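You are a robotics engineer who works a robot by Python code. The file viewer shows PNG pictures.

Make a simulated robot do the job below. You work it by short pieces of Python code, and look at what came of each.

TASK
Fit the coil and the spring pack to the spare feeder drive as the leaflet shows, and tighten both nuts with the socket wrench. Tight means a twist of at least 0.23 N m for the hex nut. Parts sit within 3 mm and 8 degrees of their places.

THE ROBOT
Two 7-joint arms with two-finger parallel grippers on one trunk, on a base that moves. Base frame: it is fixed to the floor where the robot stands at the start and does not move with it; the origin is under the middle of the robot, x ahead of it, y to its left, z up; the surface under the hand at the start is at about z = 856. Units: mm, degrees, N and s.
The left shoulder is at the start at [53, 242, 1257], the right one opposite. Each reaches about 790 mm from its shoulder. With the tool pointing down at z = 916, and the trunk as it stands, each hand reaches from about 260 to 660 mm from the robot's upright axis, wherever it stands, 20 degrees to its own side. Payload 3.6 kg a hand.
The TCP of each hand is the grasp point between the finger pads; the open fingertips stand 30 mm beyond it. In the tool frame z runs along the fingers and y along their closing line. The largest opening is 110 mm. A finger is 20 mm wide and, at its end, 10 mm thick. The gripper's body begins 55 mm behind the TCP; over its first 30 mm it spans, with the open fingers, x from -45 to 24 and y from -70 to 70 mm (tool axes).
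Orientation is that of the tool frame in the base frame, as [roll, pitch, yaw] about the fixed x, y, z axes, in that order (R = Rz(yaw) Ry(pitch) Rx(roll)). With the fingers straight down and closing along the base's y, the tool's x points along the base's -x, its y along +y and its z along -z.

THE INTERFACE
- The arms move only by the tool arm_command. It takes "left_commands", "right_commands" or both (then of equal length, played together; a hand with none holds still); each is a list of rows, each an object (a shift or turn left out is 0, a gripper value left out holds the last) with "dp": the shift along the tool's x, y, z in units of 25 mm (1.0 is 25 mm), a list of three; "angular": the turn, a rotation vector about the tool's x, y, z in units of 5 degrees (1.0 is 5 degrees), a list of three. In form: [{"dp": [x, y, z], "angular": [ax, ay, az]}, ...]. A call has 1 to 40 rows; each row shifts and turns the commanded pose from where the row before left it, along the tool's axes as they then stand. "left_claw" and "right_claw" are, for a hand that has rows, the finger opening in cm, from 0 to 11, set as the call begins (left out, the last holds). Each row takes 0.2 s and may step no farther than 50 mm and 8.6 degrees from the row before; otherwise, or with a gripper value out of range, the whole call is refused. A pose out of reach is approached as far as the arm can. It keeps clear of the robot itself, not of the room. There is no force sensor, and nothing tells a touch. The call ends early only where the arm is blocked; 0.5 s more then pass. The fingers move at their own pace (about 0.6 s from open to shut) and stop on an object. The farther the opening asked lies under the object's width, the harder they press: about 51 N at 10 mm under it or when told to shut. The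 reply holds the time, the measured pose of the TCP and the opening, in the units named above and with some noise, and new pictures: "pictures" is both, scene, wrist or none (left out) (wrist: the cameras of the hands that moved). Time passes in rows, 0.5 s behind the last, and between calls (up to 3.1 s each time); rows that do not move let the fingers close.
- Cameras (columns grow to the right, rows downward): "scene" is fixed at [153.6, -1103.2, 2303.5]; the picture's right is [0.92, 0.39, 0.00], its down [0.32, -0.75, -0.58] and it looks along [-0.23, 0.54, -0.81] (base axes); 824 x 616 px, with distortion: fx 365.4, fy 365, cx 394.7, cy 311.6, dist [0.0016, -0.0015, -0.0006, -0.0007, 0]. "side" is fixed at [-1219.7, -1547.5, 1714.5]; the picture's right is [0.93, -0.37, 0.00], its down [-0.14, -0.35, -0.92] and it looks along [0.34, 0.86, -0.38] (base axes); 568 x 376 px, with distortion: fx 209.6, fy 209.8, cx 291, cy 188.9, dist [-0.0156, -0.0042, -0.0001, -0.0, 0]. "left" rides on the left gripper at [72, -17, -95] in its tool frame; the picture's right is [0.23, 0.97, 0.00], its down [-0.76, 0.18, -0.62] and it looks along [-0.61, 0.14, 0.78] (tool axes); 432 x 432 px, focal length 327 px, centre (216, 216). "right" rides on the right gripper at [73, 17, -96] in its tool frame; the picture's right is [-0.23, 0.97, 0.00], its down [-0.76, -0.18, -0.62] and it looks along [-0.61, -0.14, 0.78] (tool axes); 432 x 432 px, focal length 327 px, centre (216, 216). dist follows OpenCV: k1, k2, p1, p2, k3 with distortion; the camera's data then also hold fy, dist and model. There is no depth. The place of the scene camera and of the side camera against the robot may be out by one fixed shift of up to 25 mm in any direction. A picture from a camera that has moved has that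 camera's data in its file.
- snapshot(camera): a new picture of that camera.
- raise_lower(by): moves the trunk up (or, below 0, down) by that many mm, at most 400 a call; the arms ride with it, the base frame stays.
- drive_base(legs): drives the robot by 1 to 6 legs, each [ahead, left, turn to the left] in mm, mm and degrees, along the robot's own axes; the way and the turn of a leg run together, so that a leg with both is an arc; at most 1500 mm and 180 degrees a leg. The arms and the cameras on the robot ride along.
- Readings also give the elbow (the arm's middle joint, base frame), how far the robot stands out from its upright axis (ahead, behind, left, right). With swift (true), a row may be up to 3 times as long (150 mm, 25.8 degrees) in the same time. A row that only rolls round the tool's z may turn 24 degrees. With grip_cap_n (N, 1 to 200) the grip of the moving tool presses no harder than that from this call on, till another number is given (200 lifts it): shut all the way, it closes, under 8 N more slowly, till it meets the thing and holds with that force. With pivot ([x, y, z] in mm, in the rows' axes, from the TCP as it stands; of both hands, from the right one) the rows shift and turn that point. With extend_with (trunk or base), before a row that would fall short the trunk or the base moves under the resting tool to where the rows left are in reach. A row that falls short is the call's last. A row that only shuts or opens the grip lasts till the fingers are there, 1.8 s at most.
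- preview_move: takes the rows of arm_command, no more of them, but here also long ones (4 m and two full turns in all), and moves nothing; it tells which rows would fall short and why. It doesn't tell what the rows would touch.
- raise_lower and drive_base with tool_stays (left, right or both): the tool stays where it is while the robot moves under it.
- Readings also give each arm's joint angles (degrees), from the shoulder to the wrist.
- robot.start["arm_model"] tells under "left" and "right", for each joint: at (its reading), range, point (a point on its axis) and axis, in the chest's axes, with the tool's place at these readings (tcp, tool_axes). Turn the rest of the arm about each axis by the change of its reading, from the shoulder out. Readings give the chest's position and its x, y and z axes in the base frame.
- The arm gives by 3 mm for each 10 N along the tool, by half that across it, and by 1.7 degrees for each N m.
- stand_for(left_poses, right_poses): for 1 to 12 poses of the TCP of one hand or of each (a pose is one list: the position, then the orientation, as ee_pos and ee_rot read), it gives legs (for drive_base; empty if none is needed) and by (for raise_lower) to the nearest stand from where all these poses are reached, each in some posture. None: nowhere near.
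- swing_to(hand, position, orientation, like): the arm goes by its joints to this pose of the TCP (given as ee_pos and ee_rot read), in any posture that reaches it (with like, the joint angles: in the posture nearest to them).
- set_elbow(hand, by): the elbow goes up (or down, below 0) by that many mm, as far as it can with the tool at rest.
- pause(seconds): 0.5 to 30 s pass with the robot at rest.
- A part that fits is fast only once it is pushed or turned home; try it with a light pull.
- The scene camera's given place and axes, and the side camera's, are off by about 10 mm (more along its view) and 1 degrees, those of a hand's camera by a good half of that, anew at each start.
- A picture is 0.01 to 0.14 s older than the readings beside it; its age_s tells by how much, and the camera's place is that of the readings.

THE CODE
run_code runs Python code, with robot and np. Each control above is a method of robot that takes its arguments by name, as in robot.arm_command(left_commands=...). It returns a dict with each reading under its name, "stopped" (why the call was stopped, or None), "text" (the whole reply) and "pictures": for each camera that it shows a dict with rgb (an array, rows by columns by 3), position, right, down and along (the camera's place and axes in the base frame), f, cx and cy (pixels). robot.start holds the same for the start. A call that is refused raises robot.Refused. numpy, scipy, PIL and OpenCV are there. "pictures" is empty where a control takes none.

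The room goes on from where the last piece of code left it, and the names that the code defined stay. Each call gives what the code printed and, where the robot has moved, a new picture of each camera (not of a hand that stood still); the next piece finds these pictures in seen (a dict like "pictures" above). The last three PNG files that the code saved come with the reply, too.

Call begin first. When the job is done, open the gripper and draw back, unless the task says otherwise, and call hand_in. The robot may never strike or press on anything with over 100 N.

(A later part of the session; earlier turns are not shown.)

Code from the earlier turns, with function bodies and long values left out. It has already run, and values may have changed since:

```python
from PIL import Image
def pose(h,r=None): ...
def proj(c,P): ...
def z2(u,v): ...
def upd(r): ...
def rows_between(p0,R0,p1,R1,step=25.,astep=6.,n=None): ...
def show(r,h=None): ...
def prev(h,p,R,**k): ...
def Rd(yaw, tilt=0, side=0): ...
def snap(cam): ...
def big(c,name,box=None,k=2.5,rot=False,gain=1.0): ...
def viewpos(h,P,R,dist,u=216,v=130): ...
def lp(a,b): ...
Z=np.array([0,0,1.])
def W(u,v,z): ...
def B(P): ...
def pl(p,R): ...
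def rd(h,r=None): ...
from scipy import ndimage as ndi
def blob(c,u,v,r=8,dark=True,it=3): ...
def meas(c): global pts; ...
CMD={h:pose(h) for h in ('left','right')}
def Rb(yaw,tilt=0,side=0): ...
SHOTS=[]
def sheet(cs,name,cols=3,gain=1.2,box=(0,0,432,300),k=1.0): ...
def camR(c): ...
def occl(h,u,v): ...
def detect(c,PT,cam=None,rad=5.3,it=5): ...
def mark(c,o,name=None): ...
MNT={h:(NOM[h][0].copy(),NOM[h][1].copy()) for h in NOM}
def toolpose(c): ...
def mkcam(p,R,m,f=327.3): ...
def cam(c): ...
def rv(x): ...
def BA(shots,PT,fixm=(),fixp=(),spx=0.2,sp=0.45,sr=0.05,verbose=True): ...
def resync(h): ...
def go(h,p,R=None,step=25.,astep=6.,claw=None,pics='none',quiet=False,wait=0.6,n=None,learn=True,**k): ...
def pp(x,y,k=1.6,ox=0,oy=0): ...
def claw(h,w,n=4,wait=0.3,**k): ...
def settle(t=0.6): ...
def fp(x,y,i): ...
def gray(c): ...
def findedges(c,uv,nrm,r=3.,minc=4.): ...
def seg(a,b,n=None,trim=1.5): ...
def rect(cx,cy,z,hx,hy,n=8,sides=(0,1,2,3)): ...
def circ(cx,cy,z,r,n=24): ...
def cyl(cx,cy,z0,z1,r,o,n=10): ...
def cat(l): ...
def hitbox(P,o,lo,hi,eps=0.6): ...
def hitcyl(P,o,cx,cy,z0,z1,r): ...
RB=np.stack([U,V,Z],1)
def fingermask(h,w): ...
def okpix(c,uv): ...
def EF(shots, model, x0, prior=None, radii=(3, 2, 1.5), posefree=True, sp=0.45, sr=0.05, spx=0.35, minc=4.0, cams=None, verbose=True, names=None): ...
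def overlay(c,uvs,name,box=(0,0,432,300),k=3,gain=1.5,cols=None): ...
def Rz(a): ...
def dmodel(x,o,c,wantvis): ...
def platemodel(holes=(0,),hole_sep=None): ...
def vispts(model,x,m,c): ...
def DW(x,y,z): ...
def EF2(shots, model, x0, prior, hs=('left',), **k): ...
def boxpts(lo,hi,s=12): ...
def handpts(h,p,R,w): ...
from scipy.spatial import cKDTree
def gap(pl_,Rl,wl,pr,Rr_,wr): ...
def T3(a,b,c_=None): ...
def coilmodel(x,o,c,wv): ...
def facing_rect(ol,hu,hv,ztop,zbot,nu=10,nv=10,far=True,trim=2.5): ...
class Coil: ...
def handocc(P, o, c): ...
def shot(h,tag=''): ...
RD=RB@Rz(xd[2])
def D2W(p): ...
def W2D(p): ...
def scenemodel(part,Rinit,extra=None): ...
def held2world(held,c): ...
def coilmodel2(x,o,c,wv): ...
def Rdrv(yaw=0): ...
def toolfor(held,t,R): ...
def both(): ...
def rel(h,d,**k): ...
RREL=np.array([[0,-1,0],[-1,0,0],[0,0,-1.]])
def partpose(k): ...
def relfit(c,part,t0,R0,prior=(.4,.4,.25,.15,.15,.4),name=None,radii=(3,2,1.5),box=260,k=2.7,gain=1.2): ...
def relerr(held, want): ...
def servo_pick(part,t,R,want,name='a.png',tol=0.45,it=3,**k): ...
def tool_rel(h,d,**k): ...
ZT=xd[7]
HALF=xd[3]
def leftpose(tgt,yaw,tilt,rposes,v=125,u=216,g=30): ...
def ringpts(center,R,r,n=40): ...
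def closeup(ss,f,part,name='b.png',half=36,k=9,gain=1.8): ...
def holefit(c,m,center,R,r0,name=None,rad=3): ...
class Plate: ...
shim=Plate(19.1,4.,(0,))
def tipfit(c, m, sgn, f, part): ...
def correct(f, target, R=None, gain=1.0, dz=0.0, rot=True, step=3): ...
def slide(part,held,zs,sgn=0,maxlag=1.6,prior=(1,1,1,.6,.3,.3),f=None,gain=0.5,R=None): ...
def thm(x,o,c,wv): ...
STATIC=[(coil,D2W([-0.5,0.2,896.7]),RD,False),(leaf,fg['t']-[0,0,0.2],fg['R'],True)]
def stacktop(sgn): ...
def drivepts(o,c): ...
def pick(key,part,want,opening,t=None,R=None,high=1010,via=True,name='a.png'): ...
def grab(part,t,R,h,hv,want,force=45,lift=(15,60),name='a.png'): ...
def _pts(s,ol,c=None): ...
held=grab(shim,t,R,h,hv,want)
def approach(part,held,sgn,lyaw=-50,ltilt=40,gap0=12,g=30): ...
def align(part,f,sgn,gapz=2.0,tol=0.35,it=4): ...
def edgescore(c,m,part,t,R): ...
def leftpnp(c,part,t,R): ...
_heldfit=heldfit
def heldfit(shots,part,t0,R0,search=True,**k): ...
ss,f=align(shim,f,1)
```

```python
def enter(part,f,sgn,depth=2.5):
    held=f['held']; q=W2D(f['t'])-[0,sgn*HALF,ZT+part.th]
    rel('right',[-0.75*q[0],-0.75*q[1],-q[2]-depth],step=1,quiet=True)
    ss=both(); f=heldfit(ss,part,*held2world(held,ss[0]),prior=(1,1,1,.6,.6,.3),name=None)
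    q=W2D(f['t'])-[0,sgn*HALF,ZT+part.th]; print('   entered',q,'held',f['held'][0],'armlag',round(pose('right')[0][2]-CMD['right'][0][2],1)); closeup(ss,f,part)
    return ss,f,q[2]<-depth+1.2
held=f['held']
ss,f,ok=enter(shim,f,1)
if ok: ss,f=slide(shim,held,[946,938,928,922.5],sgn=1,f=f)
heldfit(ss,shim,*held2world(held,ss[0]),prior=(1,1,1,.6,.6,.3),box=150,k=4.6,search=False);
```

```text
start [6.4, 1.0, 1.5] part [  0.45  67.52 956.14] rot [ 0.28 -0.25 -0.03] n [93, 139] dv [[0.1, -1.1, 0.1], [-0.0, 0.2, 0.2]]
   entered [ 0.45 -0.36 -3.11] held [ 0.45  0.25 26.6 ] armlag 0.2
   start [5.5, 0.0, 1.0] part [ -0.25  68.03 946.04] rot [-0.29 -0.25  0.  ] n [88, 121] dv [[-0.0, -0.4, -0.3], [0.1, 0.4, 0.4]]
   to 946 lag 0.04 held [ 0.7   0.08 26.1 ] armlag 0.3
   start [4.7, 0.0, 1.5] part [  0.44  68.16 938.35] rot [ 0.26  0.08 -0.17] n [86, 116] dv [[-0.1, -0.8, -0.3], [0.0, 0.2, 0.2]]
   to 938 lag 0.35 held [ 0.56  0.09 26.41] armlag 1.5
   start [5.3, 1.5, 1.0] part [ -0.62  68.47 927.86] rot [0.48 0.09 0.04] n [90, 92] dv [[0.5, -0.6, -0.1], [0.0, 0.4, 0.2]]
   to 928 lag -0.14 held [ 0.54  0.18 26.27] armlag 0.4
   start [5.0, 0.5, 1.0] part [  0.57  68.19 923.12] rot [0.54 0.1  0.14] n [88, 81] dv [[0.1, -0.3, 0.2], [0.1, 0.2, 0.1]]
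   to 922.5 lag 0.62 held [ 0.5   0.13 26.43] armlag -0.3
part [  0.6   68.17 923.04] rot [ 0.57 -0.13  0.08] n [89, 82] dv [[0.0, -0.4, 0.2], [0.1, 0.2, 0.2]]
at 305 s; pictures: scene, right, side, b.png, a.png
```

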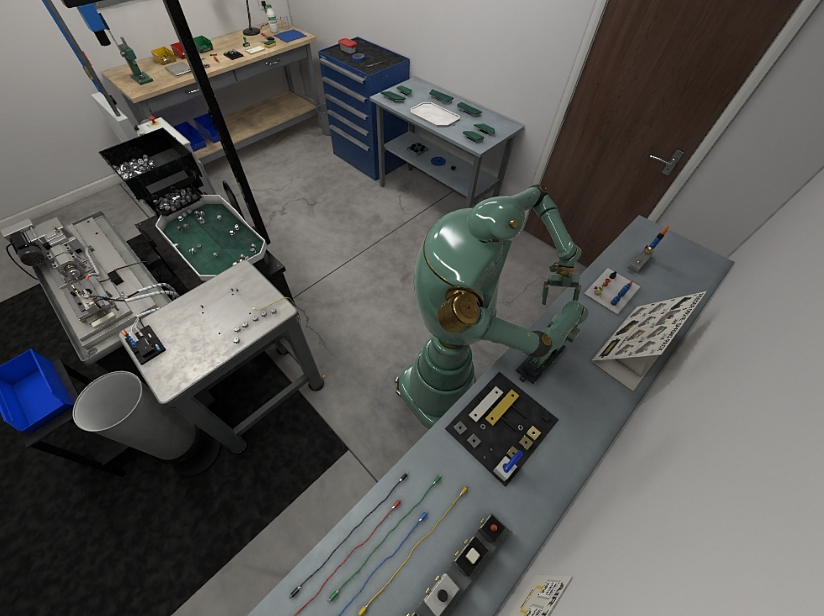

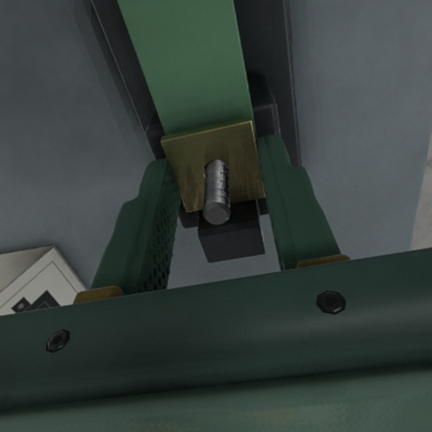

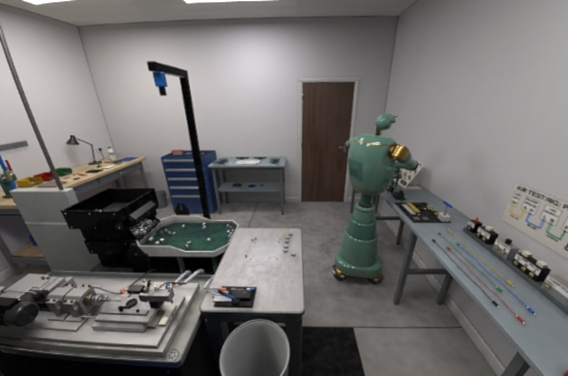

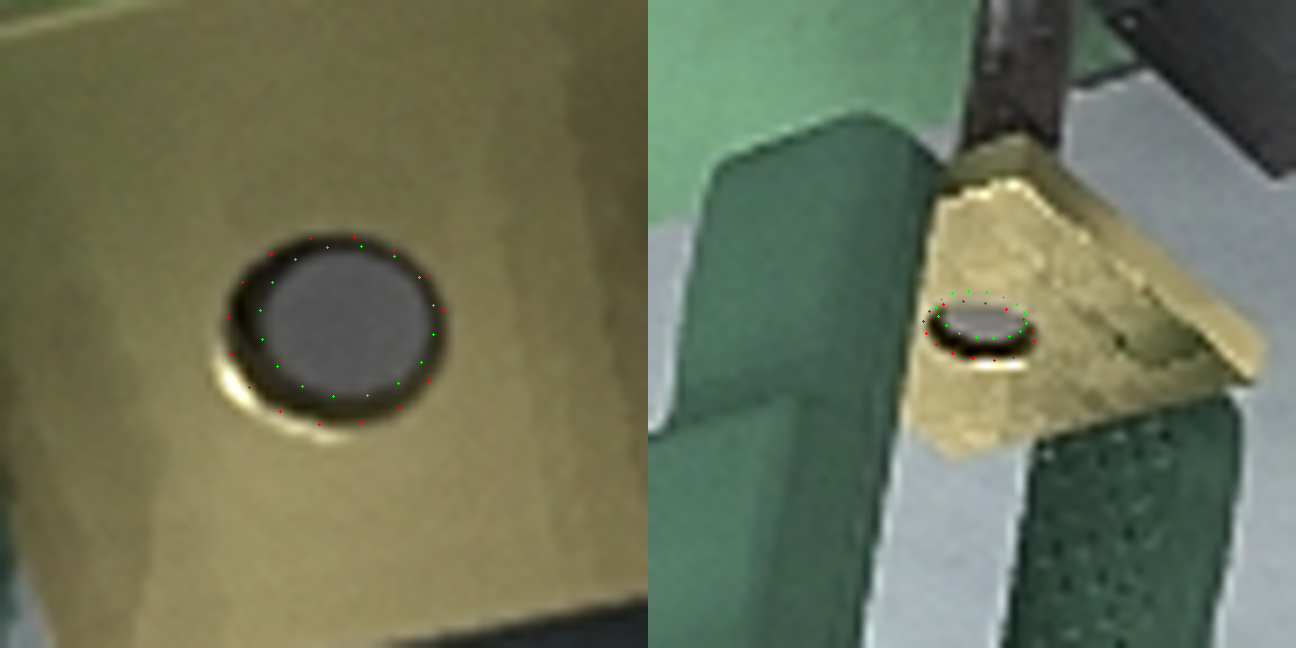

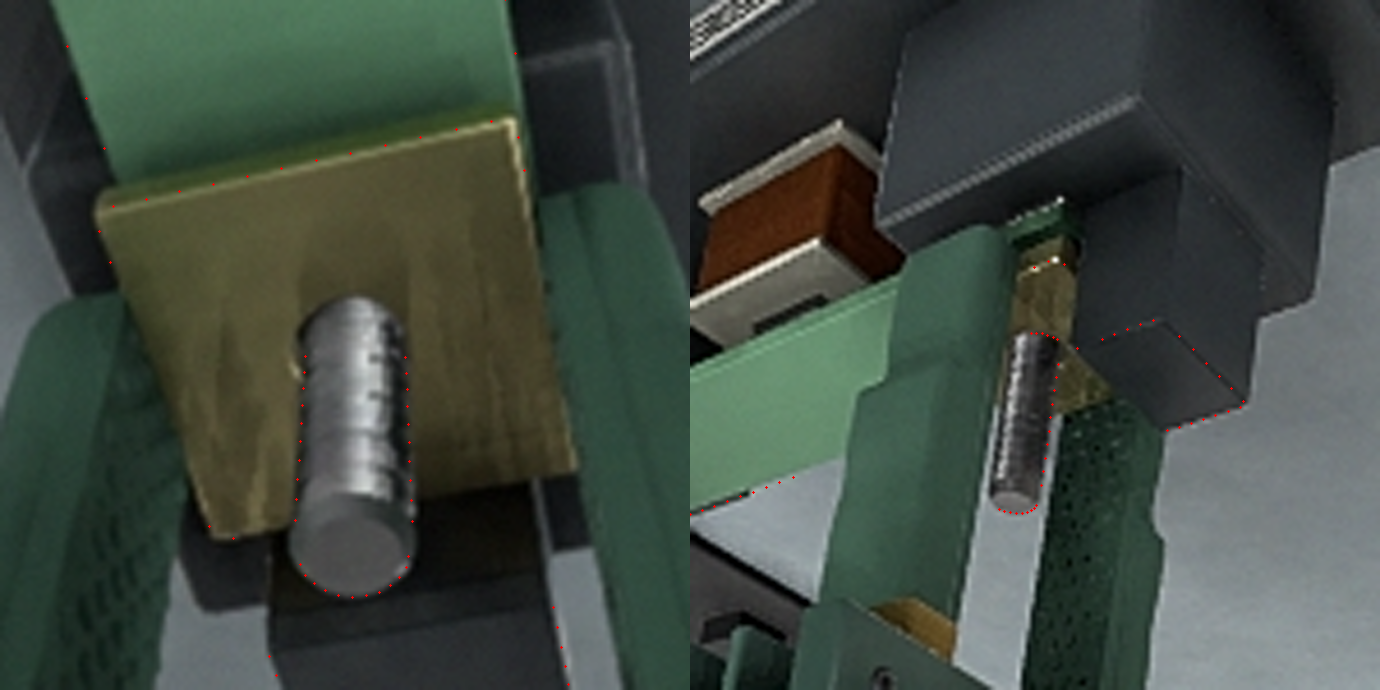

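```python
def release(part,sgn,ztop,opening=46,up=85,name='a.png',box=200,k=3.4):
    claw('right',opening,n=5,grip_cap_n=200)
    rel('right',[0,0,18],step=5,quiet=True); rel('right',[0,0,up-18],step=20,learn=True,quiet=True)
    ss=both(); fg=_heldfit(ss,part,D2W([0,sgn*HALF,ztop]),RD,prior=(.6,.6,1,.3,.3,1.5),box=box,k=k,name=name)
    return ss,fg
ss,f=slide(shim,held,[919.3],sgn=1,f=f)
ss,fg=release(shim,1,920.)
```

```text
start [5.5, 1.0, 1.5] part [  0.05  67.42 921.19] rot [0.17 0.08 0.12] n [102, 65] dv [[0.2, -0.5, -0.1], [0.1, -0.2, -0.0]]
   to 919.3 lag 1.89 held [ 0.67  0.21 26.06] armlag 2.3
   BLOCKED?
right width 46.2 None
part [  0.12  67.67 920.5 ] rot [ 0.05 -0.21 -0.03] n [106, 166] dv [[-0.6, -0.6, -0.3], [0.0, 1.3, 0.5]]
at 312 s; pictures: scene, right, side, a.png
```

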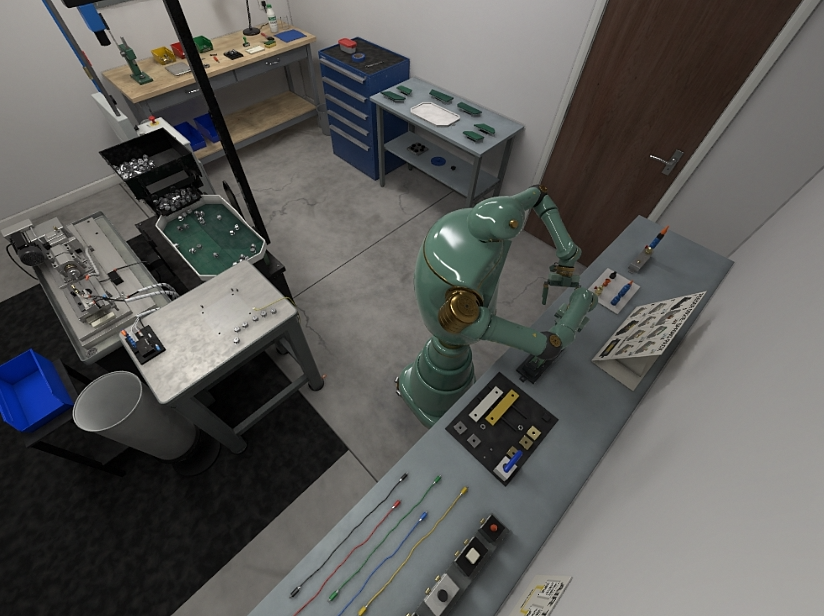

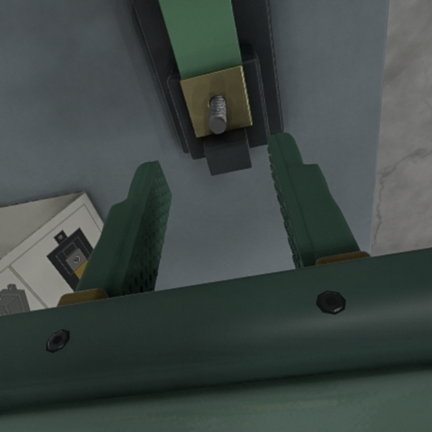

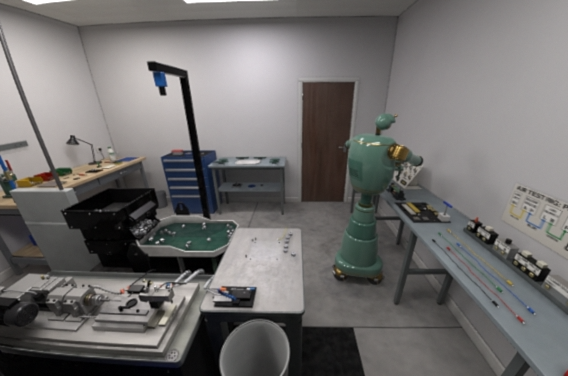

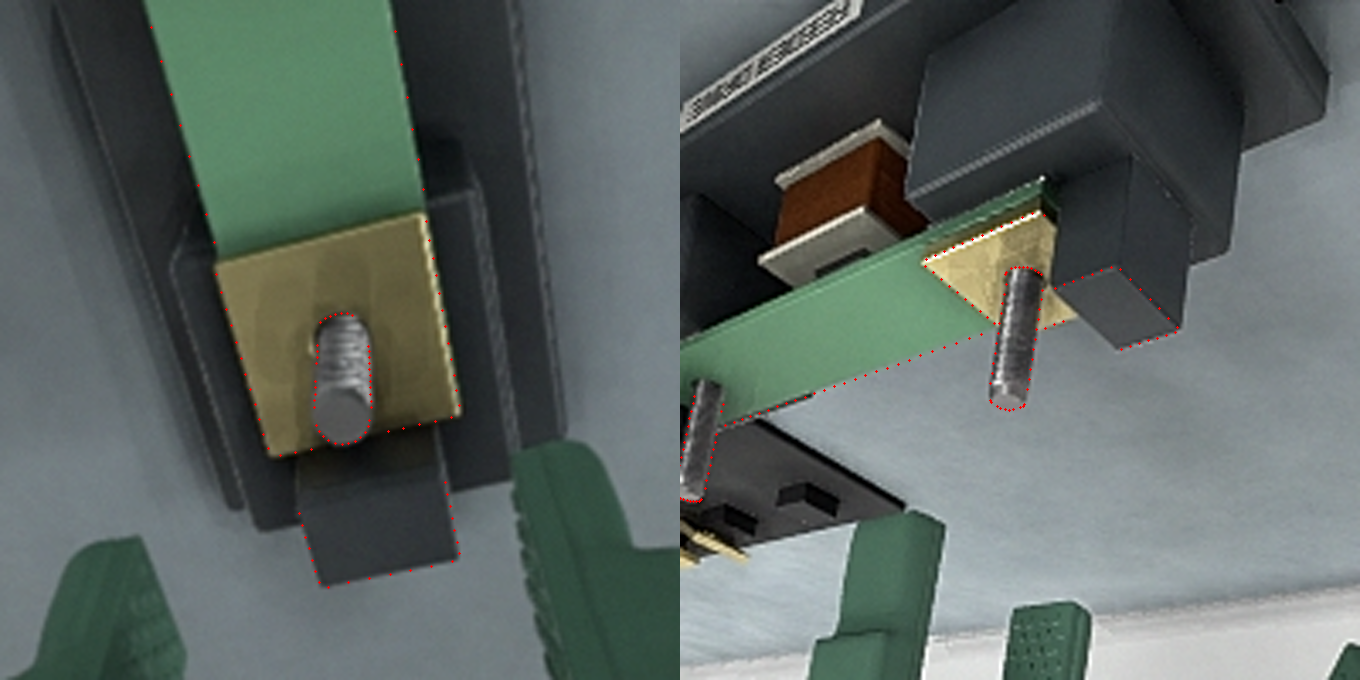

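```python
STATIC.append((shim,fg['t'],fg['R'],True))
go('right',W(500,-150,1080),Rb(50,0),step=28,claw=11)
wv_=[]
for (yaw,tilt,dist,tg) in [(5,20,300,(620,-450,950)),(5,-5,270,(620,-450,960)),(-35,15,290,(620,-450,950))]:
    R=Rb(yaw,tilt); p=viewpos('right',W(*tg),R,dist,v=135); print(B(p)); go('right',p,R); wv_.append(shot('right'))
sheet(wv_,'a.png',cols=2,gain=1.3,box=(0,0,432,280),k=1.6)
```

```text
right B [ 498.89 -150.32 1079.  ] err [-1.11 -0.32 -1.  ] rerr [ 0.08 -0.06  0.2 ] w 110.0 q [81, 42, -95, 120, 108, -101, 83]
[ 513.24 -447.86 1099.45]
right B [ 513.63 -447.37 1098.2 ] err [ 0.39  0.49 -1.25] rerr [0.19 0.02 0.07] w 110.0 q [74, 109, -96, 142, 75, -70, 81]
[ 596.03 -443.47 1112.09]
right B [ 594.99 -444.02 1109.9 ] err [-1.04 -0.54 -2.19] rerr [ 0.01 -0.1   0.2 ] w 110.0 q [75, 86, -83, 110, 120, -102, 73]
[ 555.19 -391.81 1100.41]
right B [ 555.48 -391.37 1100.5 ] err [0.29 0.44 0.09] rerr [ 0.29 -0.08 -0.02] w 110.0 q [70, 85, -84, 133, 95, -101, 140]
at 324 s; pictures: scene, right, side, a.png
```

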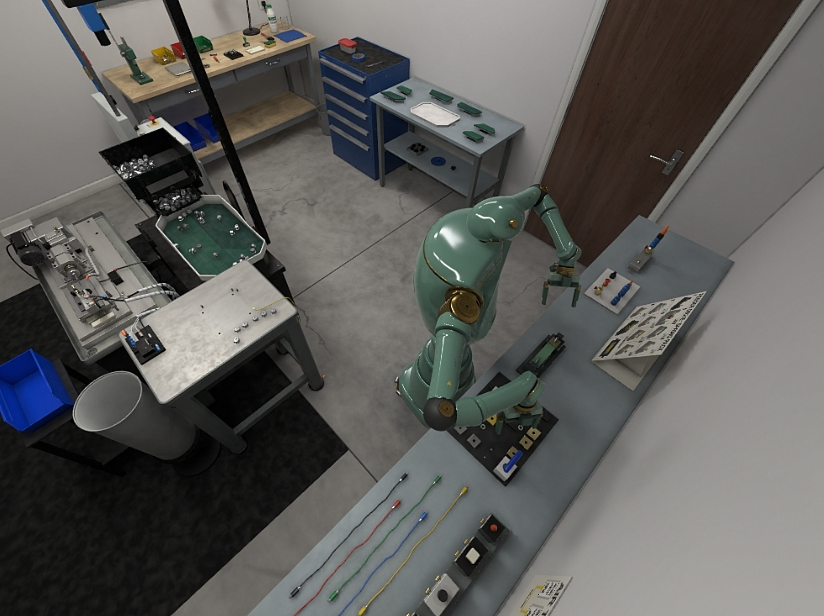

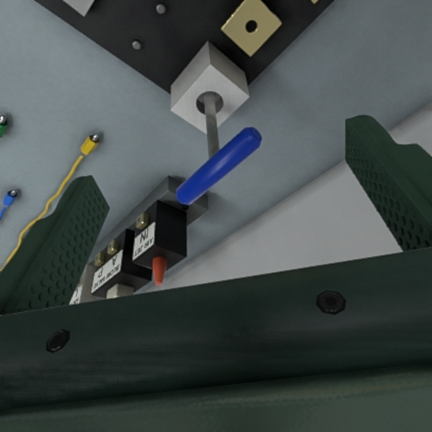

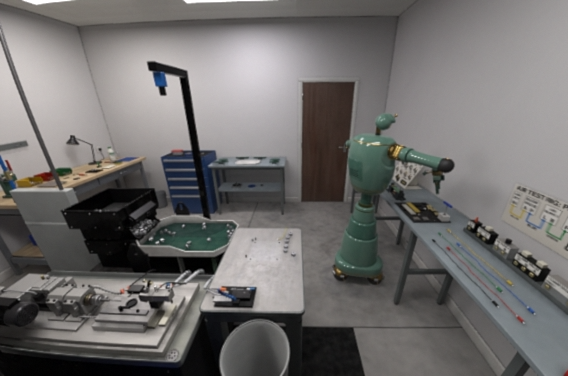

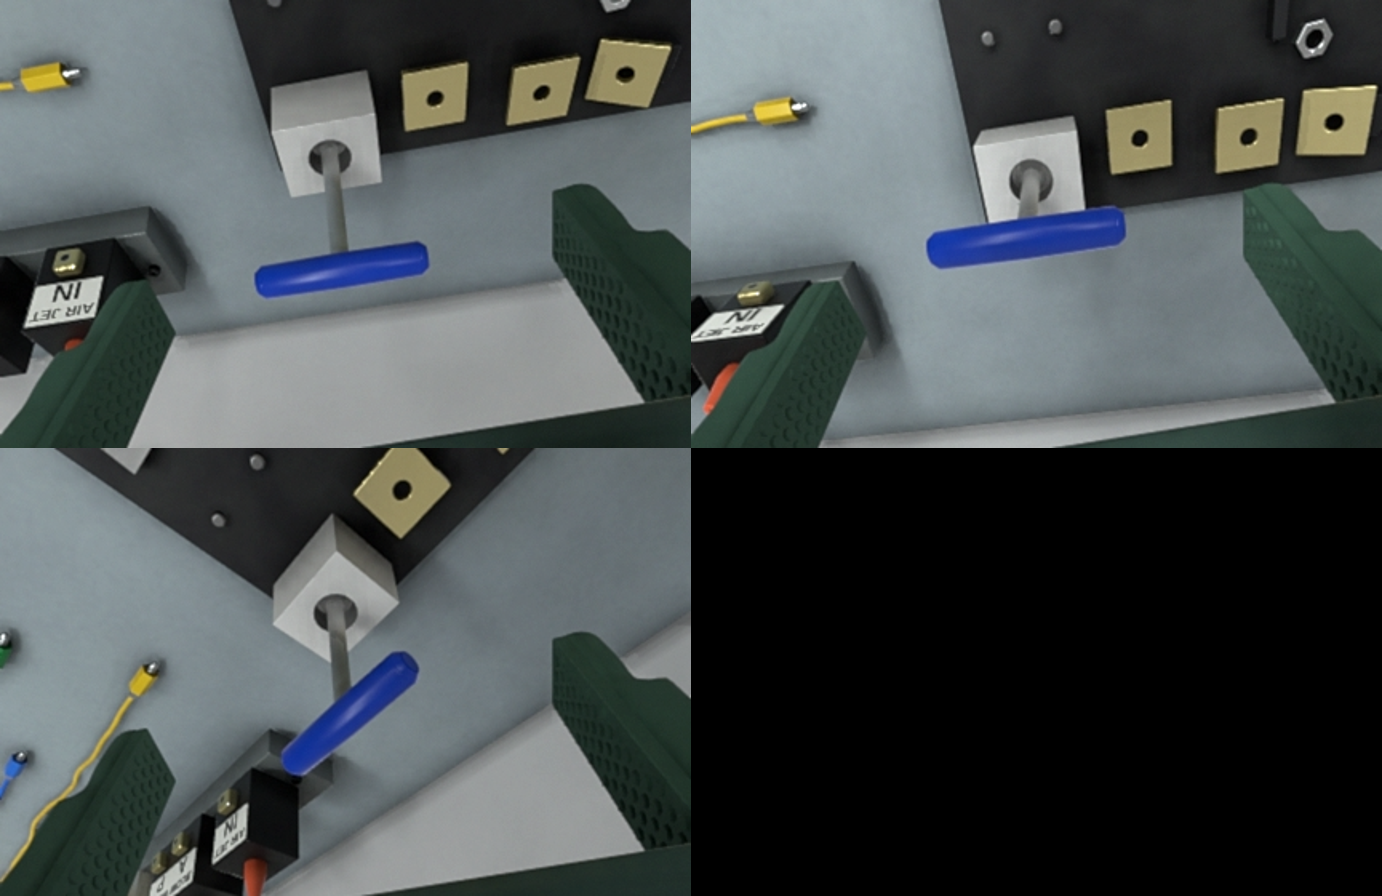

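```python
c0,c1,c2_=wv_
print('hole',T3((330,157),(1031,181),(335,612)),'corner',T3((378,119),(1080,139),(337,548)),T3((272,135),(973,153),(274,622)))
def cylsil(a,b,r,o,n=14):
    a=np.array(a,float);b=np.array(b,float); ax=(b-a)/np.linalg.norm(b-a); d=(a-o)-((a-o)@ax)*ax; L=np.linalg.norm(d); d/=L; q=np.cross(ax,d); s=r/L
    return cat([seg(a+e,b+e,n,0) for e in (r*(sg*q*np.sqrt(1-s*s)-d*s) for sg in (-1,1))])
WN='u v z yaw rh hl rs hu hv hz hyaw hw hr'.split()
def wmodel(x,o,c,wv):
    u,v,z,yaw,rh,hl,rs,hu,hv,hz,hyaw,hw,hr=x
    ax=RB@Rz(yaw)@[0,1,0]; t=W(u,v,z); Rh=RB@Rz(hyaw); th=W(hu,hv,hz)
    P1,T1=cylsil(t-ax*40,t+ax*40,rh,o); P2,T2=cylsil(t-[0,0,80],t-[0,0,20],rs,o)
    P3,T3_=cat([rect(0,0,0,hw,hw,10),circ(0,0,0,hr,30)]); P3=P3@Rh.T+th; T3_=T3_@Rh.T
    ends=[]
    for sg in (-1,1):
        e=t+sg*ax*hl; q=np.cross(ax,e-o); q/=np.linalg.norm(q); ends.append(seg(e-2*q,e+2*q,3,0))
    P4,T4=cat(ends)
    P=np.concatenate([P1,P2,P3,P4]);T=np.concatenate([T1,T2,T3_,T4]); vis=None
    if wv:
        Rw=RB@Rz(yaw); vis=np.ones(len(P),bool); n1=len(P1); n2=n1+len(P2)
        vis[n1:-6]&=~hitbox((P[n1:-6]-t)@Rw,(o-t)@Rw,(-rh-1,-hl-1,-rh-1),(rh+1,hl+1,rh+1),0)
        vis[n2:-6]&=~hitcyl(P[n2:-6],o,t[0],t[1],hz-1,z,rs+1.5)
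        if abs((o-t)@ax)>25: vis[-6:]=False
    return P,T,vis
xw,cm_,D,dv=EF(wv_,wmodel,[622,-454,986,0.4,9,45,5,622,-454,894,0.4,30,12],prior=[5]*13,names=WN,radii=(6,4,3,2,1.5))
ims=[overlay(c,[vispts(wmodel,xw,m,c)],None,box=(135,15,285,215),k=3,gain=1.1) for c,m in zip(wv_,cm_)]; Image.fromarray(np.hstack(ims)).save('a.png')
```

```text
hole [ 619.98 -454.9   896.86] corner [ 597.51 -423.7   898.34] [ 598.72 -486.16  894.39]
n [103, 94, 94] med px 0.125
u=620.48(0.65)  v=-455.03(0.36)  z=987.53(0.87)  yaw=0.63(0.11)  rh=8.79(0.05)  hl=45.92(0.21)  rs=4.95(0.05)  hu=620.41(0.67)  hv=-454.89(0.36)  hz=898.05(1.20)  hyaw=0.32(0.21)  hw=30.22(0.13)  hr=13.14(0.07)
at 324 s; pictures: a.png
```

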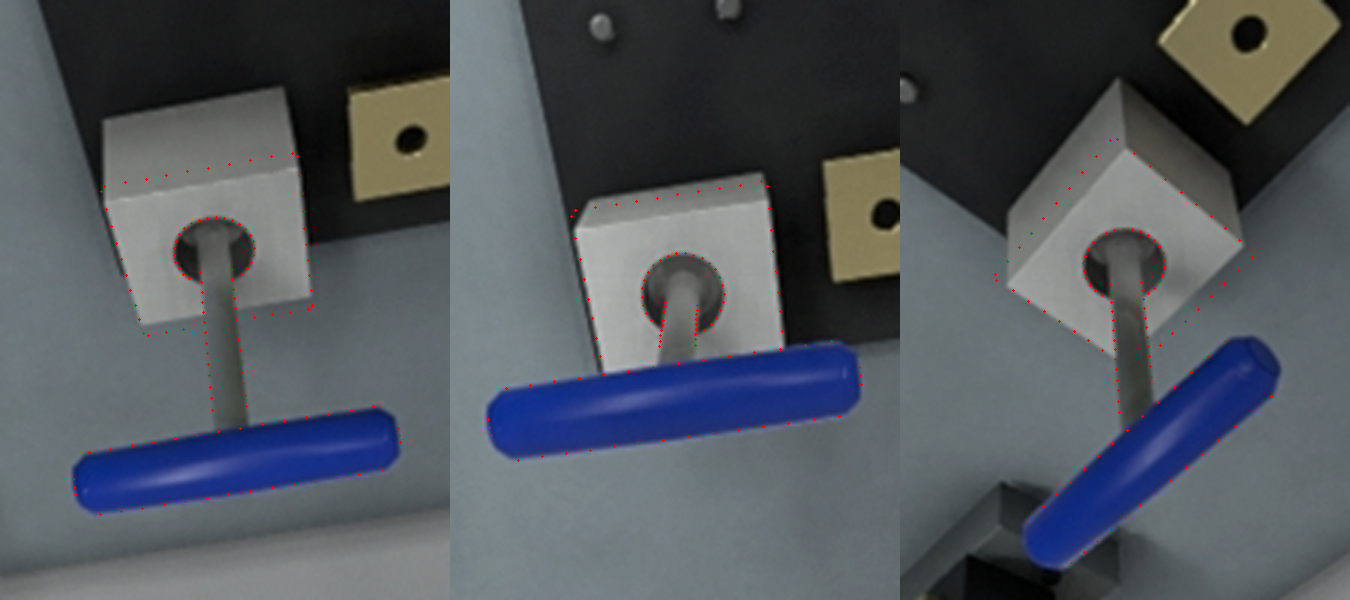

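```python
cands=[c for c in SHOTS if c['h']=='left' and 'rpose' in c and abs(B(c['rpose'][0])[2]-942)<3 and abs(B(c['rpose'][0])[1]-22)<4 and c['rw']<40]
c=cands[0]; m=cam(c); p,R=c['rpose']
def boxedges(lo,hi,n=14):
    E=[]
    for ax in range(3):
        o=[i for i in range(3) if i!=ax]
        for a in (lo,hi):
            for b in (lo,hi):
                s0=np.zeros(3);s0[o[0]]=a[o[0]];s0[o[1]]=b[o[1]];s1=s0.copy();s0[ax]=lo[ax];s1[ax]=hi[ax];E.append(np.linspace(s0,s1,n))
    return np.concatenate(E)
HB=[((-20,-70,-75),(20,70,-55)),((-26,-65,-110),(26,65,-75)),((-52,-28,-125),(-20,28,-68)),((60,0,-128),(102,38,-88))]
uv=[proj(m,boxedges(*b)@R.T+p) for b in HB]+[proj(m,circ(0,0,-150,46,60)[0]@R.T+p)]
overlay(c,uv,'a.png',box=(60,110,280,310),k=5,gain=1.7);
```

```text
at 324 s; pictures: a.png
```

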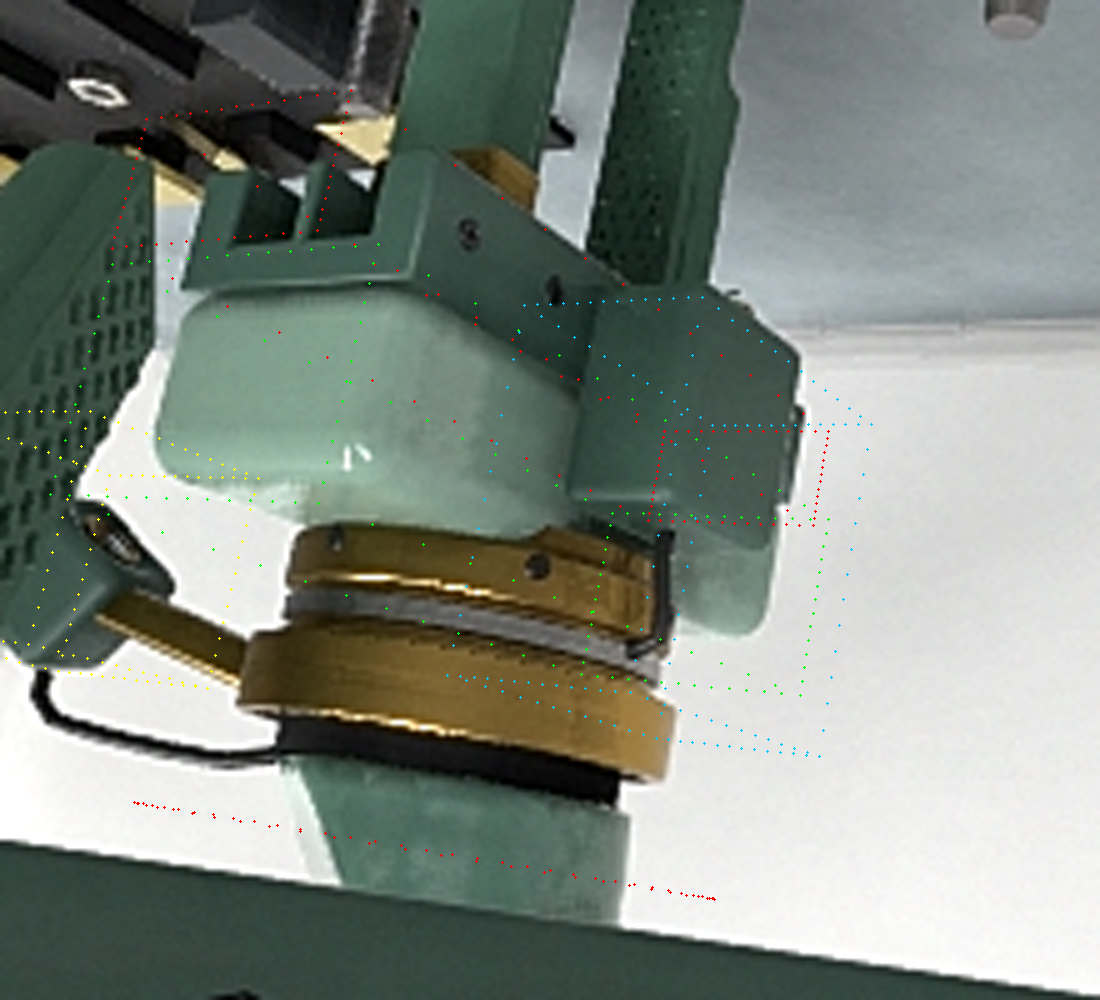

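```python
def handpts(h,p,R,w):
    sy=1 if h=='right' else -1; cp=MNT[h][0]; dx=cp[0]-72; dz=cp[2]+98
    fl=boxpts((-38,-38,-240),(38,38,-105),8); fl=fl[np.hypot(fl[:,0],fl[:,1])<40]
    Q=np.concatenate([boxpts((-10,w/2,-55),(10,w/2+18,10),6),boxpts((-10,-w/2-18,-55),(10,-w/2,10),6),boxpts((-10,w/2,10),(10,w/2+11,30),5),boxpts((-10,-w/2-11,10),(10,-w/2,30),5),boxpts((-24,-max(60,w/2+16),-105),(24,max(60,w/2+16),-55),8),boxpts((-46,-22,-95),(-20,22,-55),8),fl,boxpts((62,sy*17-21,-130+dz),(102+dx,sy*17+23,-90+dz),6),boxpts((30,sy*17-15,-148),(92+dx,sy*17+10,-112),8)])
    return Q@R.T+p
wr_pts=np.concatenate([boxpts((611.5,-500.5,978),(629.5,-409.5,996),3),boxpts((615,-460,895),(626,-450,980),4),boxpts((595,-485,857),(646,-425,898),4)])@RB.T
def wgap(p,R,w): return cKDTree(wr_pts).query(handpts('right',p,R,w))[0].min()
def wantshim(th,s=-2.,e=1.2):
    Rt=rv(np.array([th,0,0]))@RREL; tip=np.array([0,s,-shim.th-e]); p=tip-30*Rt[:,2]
    return (-Rt.T@p,Rt.T)
for k,th in (('s2',-24.5),('s3',-13),('s4',-25)):
    t,R=partpose(k); w_=wantshim(th); p,Rt=toolfor(w_,t,R); print(k,w_[0],B(p),[round(wgap(p+[0,0,dz],Rt,48),1) for dz in (0,20,50,110)])
want=wantshim(-24.5)
t,R=partpose('s2'); p,Rt=toolfor(want,t,R)
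go('right',W(600,-270,1080),Rb(30,6),claw=4.8)
t,R,h,hv=pick('s2',shim,want,48,high=1030)
```

```text
s2 [ 0.54  0.   23.98] [ 618.96 -269.59  893.27] [np.float64(26.6), np.float64(28.7), np.float64(39.3), np.float64(91.1)]
s3 [-0.67  0.   24.  ] [ 619.51 -314.33  895.76] [np.float64(19.4), np.float64(34.6), np.float64(62.7), np.float64(80.1)]
s4 [ 0.6   0.   23.99] [ 610.74 -374.59  893.9 ] [np.float64(12.4), np.float64(28.9), np.float64(36.5), np.float64(14.3)]
right B [ 600.58 -270.11 1080.5 ] err [ 0.58 -0.11  0.5 ] rerr [ 0.19 -0.12  0.01] w 47.8 q [77, 64, -88, 116, 102, -93, 74]
right B [ 618.6  -268.54 1029.4 ] err [-0.35  1.05 -0.6 ] rerr [0.06 0.2  0.16] w 47.8 q [68, 61, -83, 104, 103, -87, 1]
right B [ 619.35 -268.    912.  ] err [ 0.4   1.59 -1.27] rerr [0.06 0.2  0.16] w 47.8 q [55, 53, -84, 90, 90, -72, -9]
  in tool [ 4.2   0.27 43.71] need [ 1.57  0.42 -0.16] [ 0.19 -0.04 -0.05] n 80
  in tool [ 2.89 -0.49 44.11] need [ 0.21 -0.43  0.24] [ 0.07  0.04 -0.04] n 80
at 334 s; pictures: scene, right, side, a.png
```

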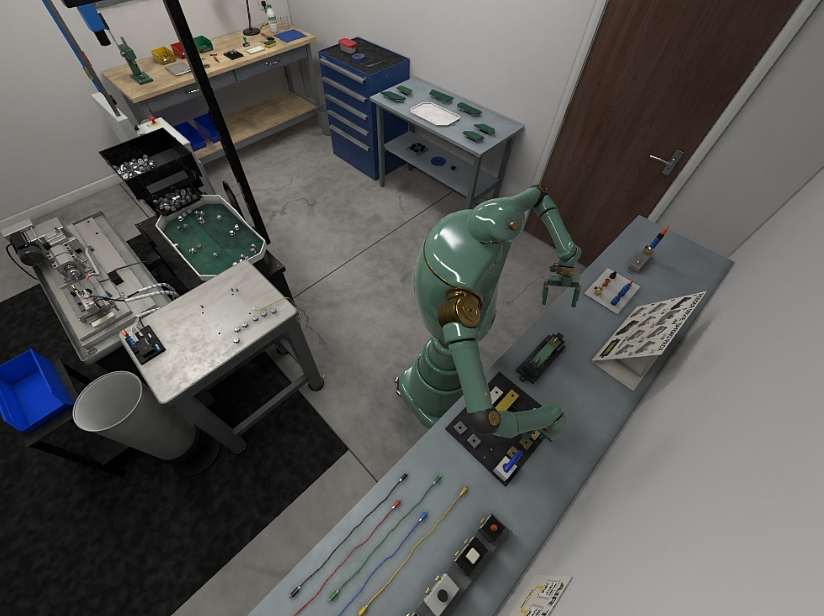

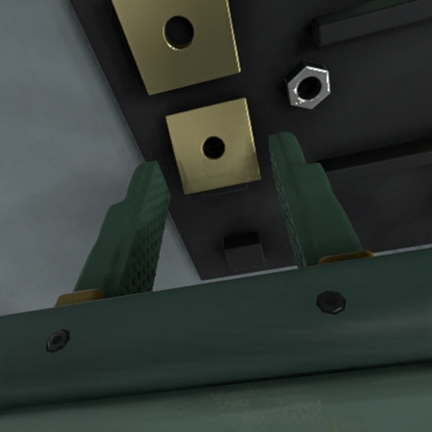

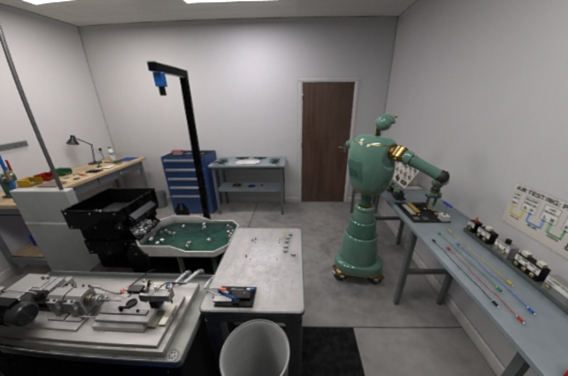

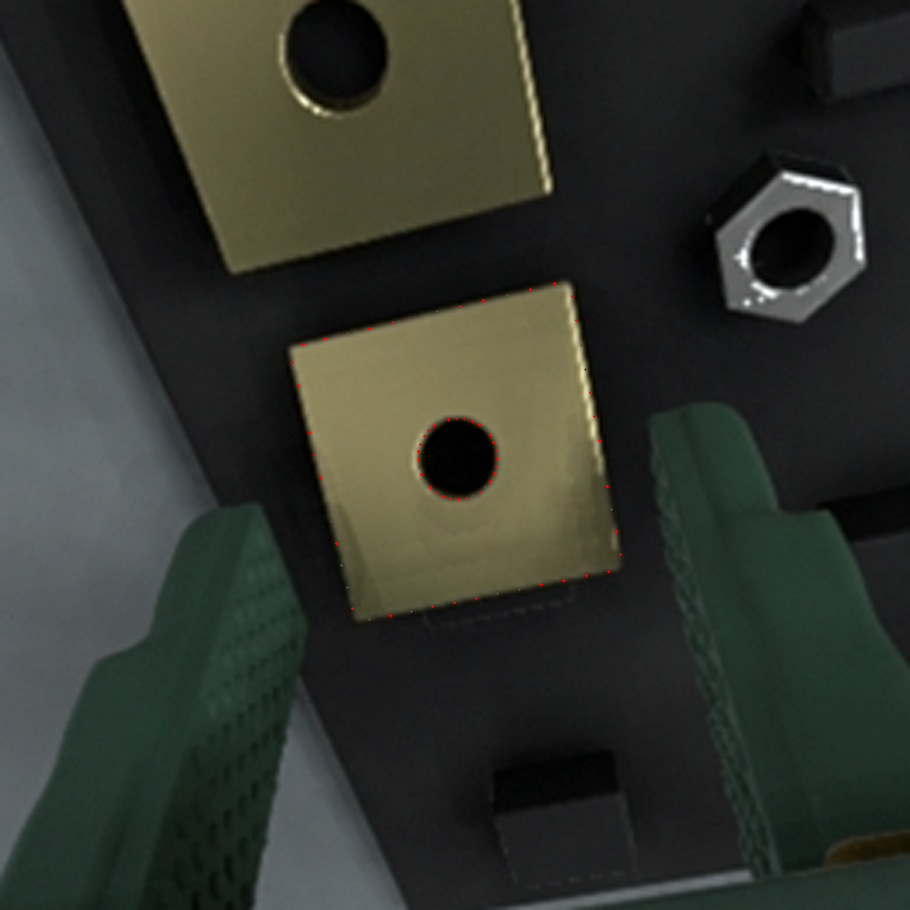

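```python
claw('right',43.5,n=3)
held=grab(shim,t,R,h,hv,want)
```

```text
right width 43.5 None
  down [-0.05 -0.65 24.72] need(bench) [ 0.6   0.68 -0.67] [ 0.1   0.02 -0.06]
right width 37.3 None
  shut [-0.17  0.09 24.75] (array([-0.64,  0.16,  0.77]), array([ 0.17, -0.17,  0.06]))
right B [ 618.23 -270.98  968.  ] err [-0.66  0.16  0.05] rerr [ 0.05 -0.01 -0.13] w 37.3 q [61, 58, -85, 98, 95, -78, -4]
  lifted [-0.18  0.19 24.84] (array([-0.58,  0.19,  0.85]), array([ 0.01, -0.34,  0.06]))
at 344 s; pictures: scene, right, side, a.png
```

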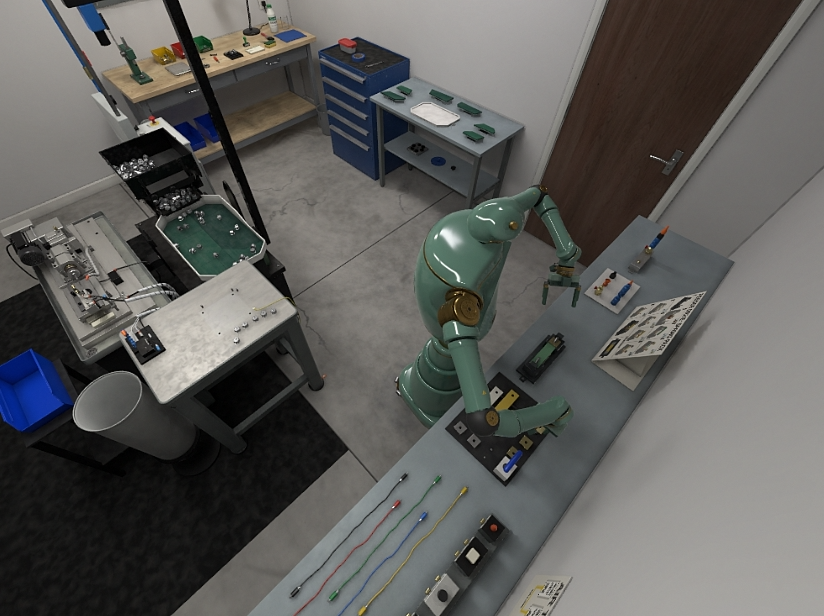

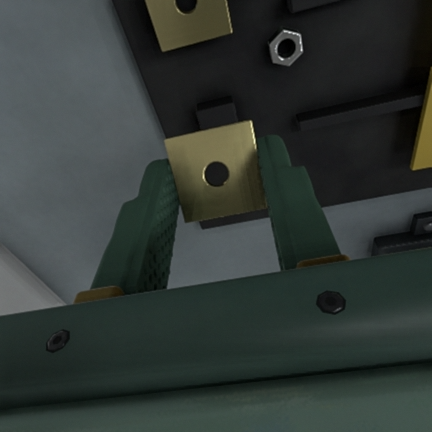

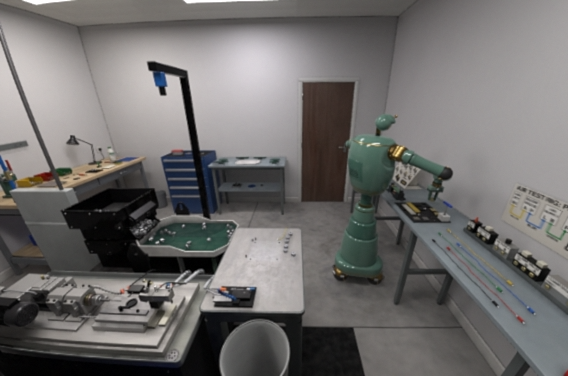

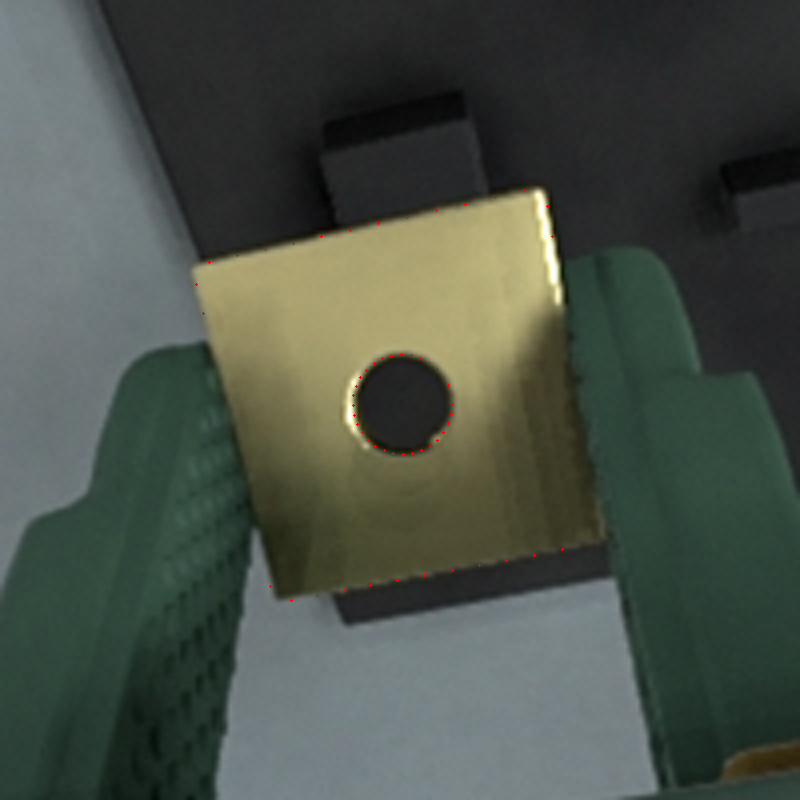

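```python
p,Rt=toolfor(held,D2W([0,-HALF,ZT+20]),RD); prev('right',p,Rt)
ss,f=approach(shim,held,-1,lyaw=-50,ltilt=42)
ss,f=align(shim,f,-1,tol=0.5,it=3)
print(tipfit(ss[0],f['cams'][0],-1,f,shim)[:2])
```

```text
every row is in reach
left [ 342.9    75.77 1082.74] (340, np.float64(36.34478936774671))
right B [ 457.8   -22.29 1026.6 ] err [-0.04  1.34  2.73] rerr [ 0.24  0.06 -0.12] w 37.3 q [82, 0, -106, 79, 129, -119, 54]
   start [5.9, 1.0, 1.5] part [  0.18 -67.65 973.58] rot [ 0.18  0.22 -0.01] n [80, 172] dv [[-0.2, -0.8, -0.2], [0.2, -0.2, -0.2]]
held [-0.04  0.16 24.66]
   start [5.0, 0.5, 0.5] part [ -1.09 -67.63 959.17] rot [-0.28 -0.17  0.08] n [80, 148] dv [[0.2, 0.0, -0.1], [0.1, -0.1, -0.1]]
   off [-1.09  0.25 -0.09] held [ 0.12  0.2  24.41]
   start [5.4, 0.5, 1.0] part [  0.23 -67.69 962.15] rot [0.09 0.13 0.06] n [75, 157] dv [[-0.1, 0.0, 0.3], [0.2, -0.2, -0.2]]
   off [0.23 0.19 2.89] held [ 0.07  0.18 24.49]
(array([1.19, 0.29]), 25)
at 356 s; pictures: scene, right, left, side, a.png, b.png
```

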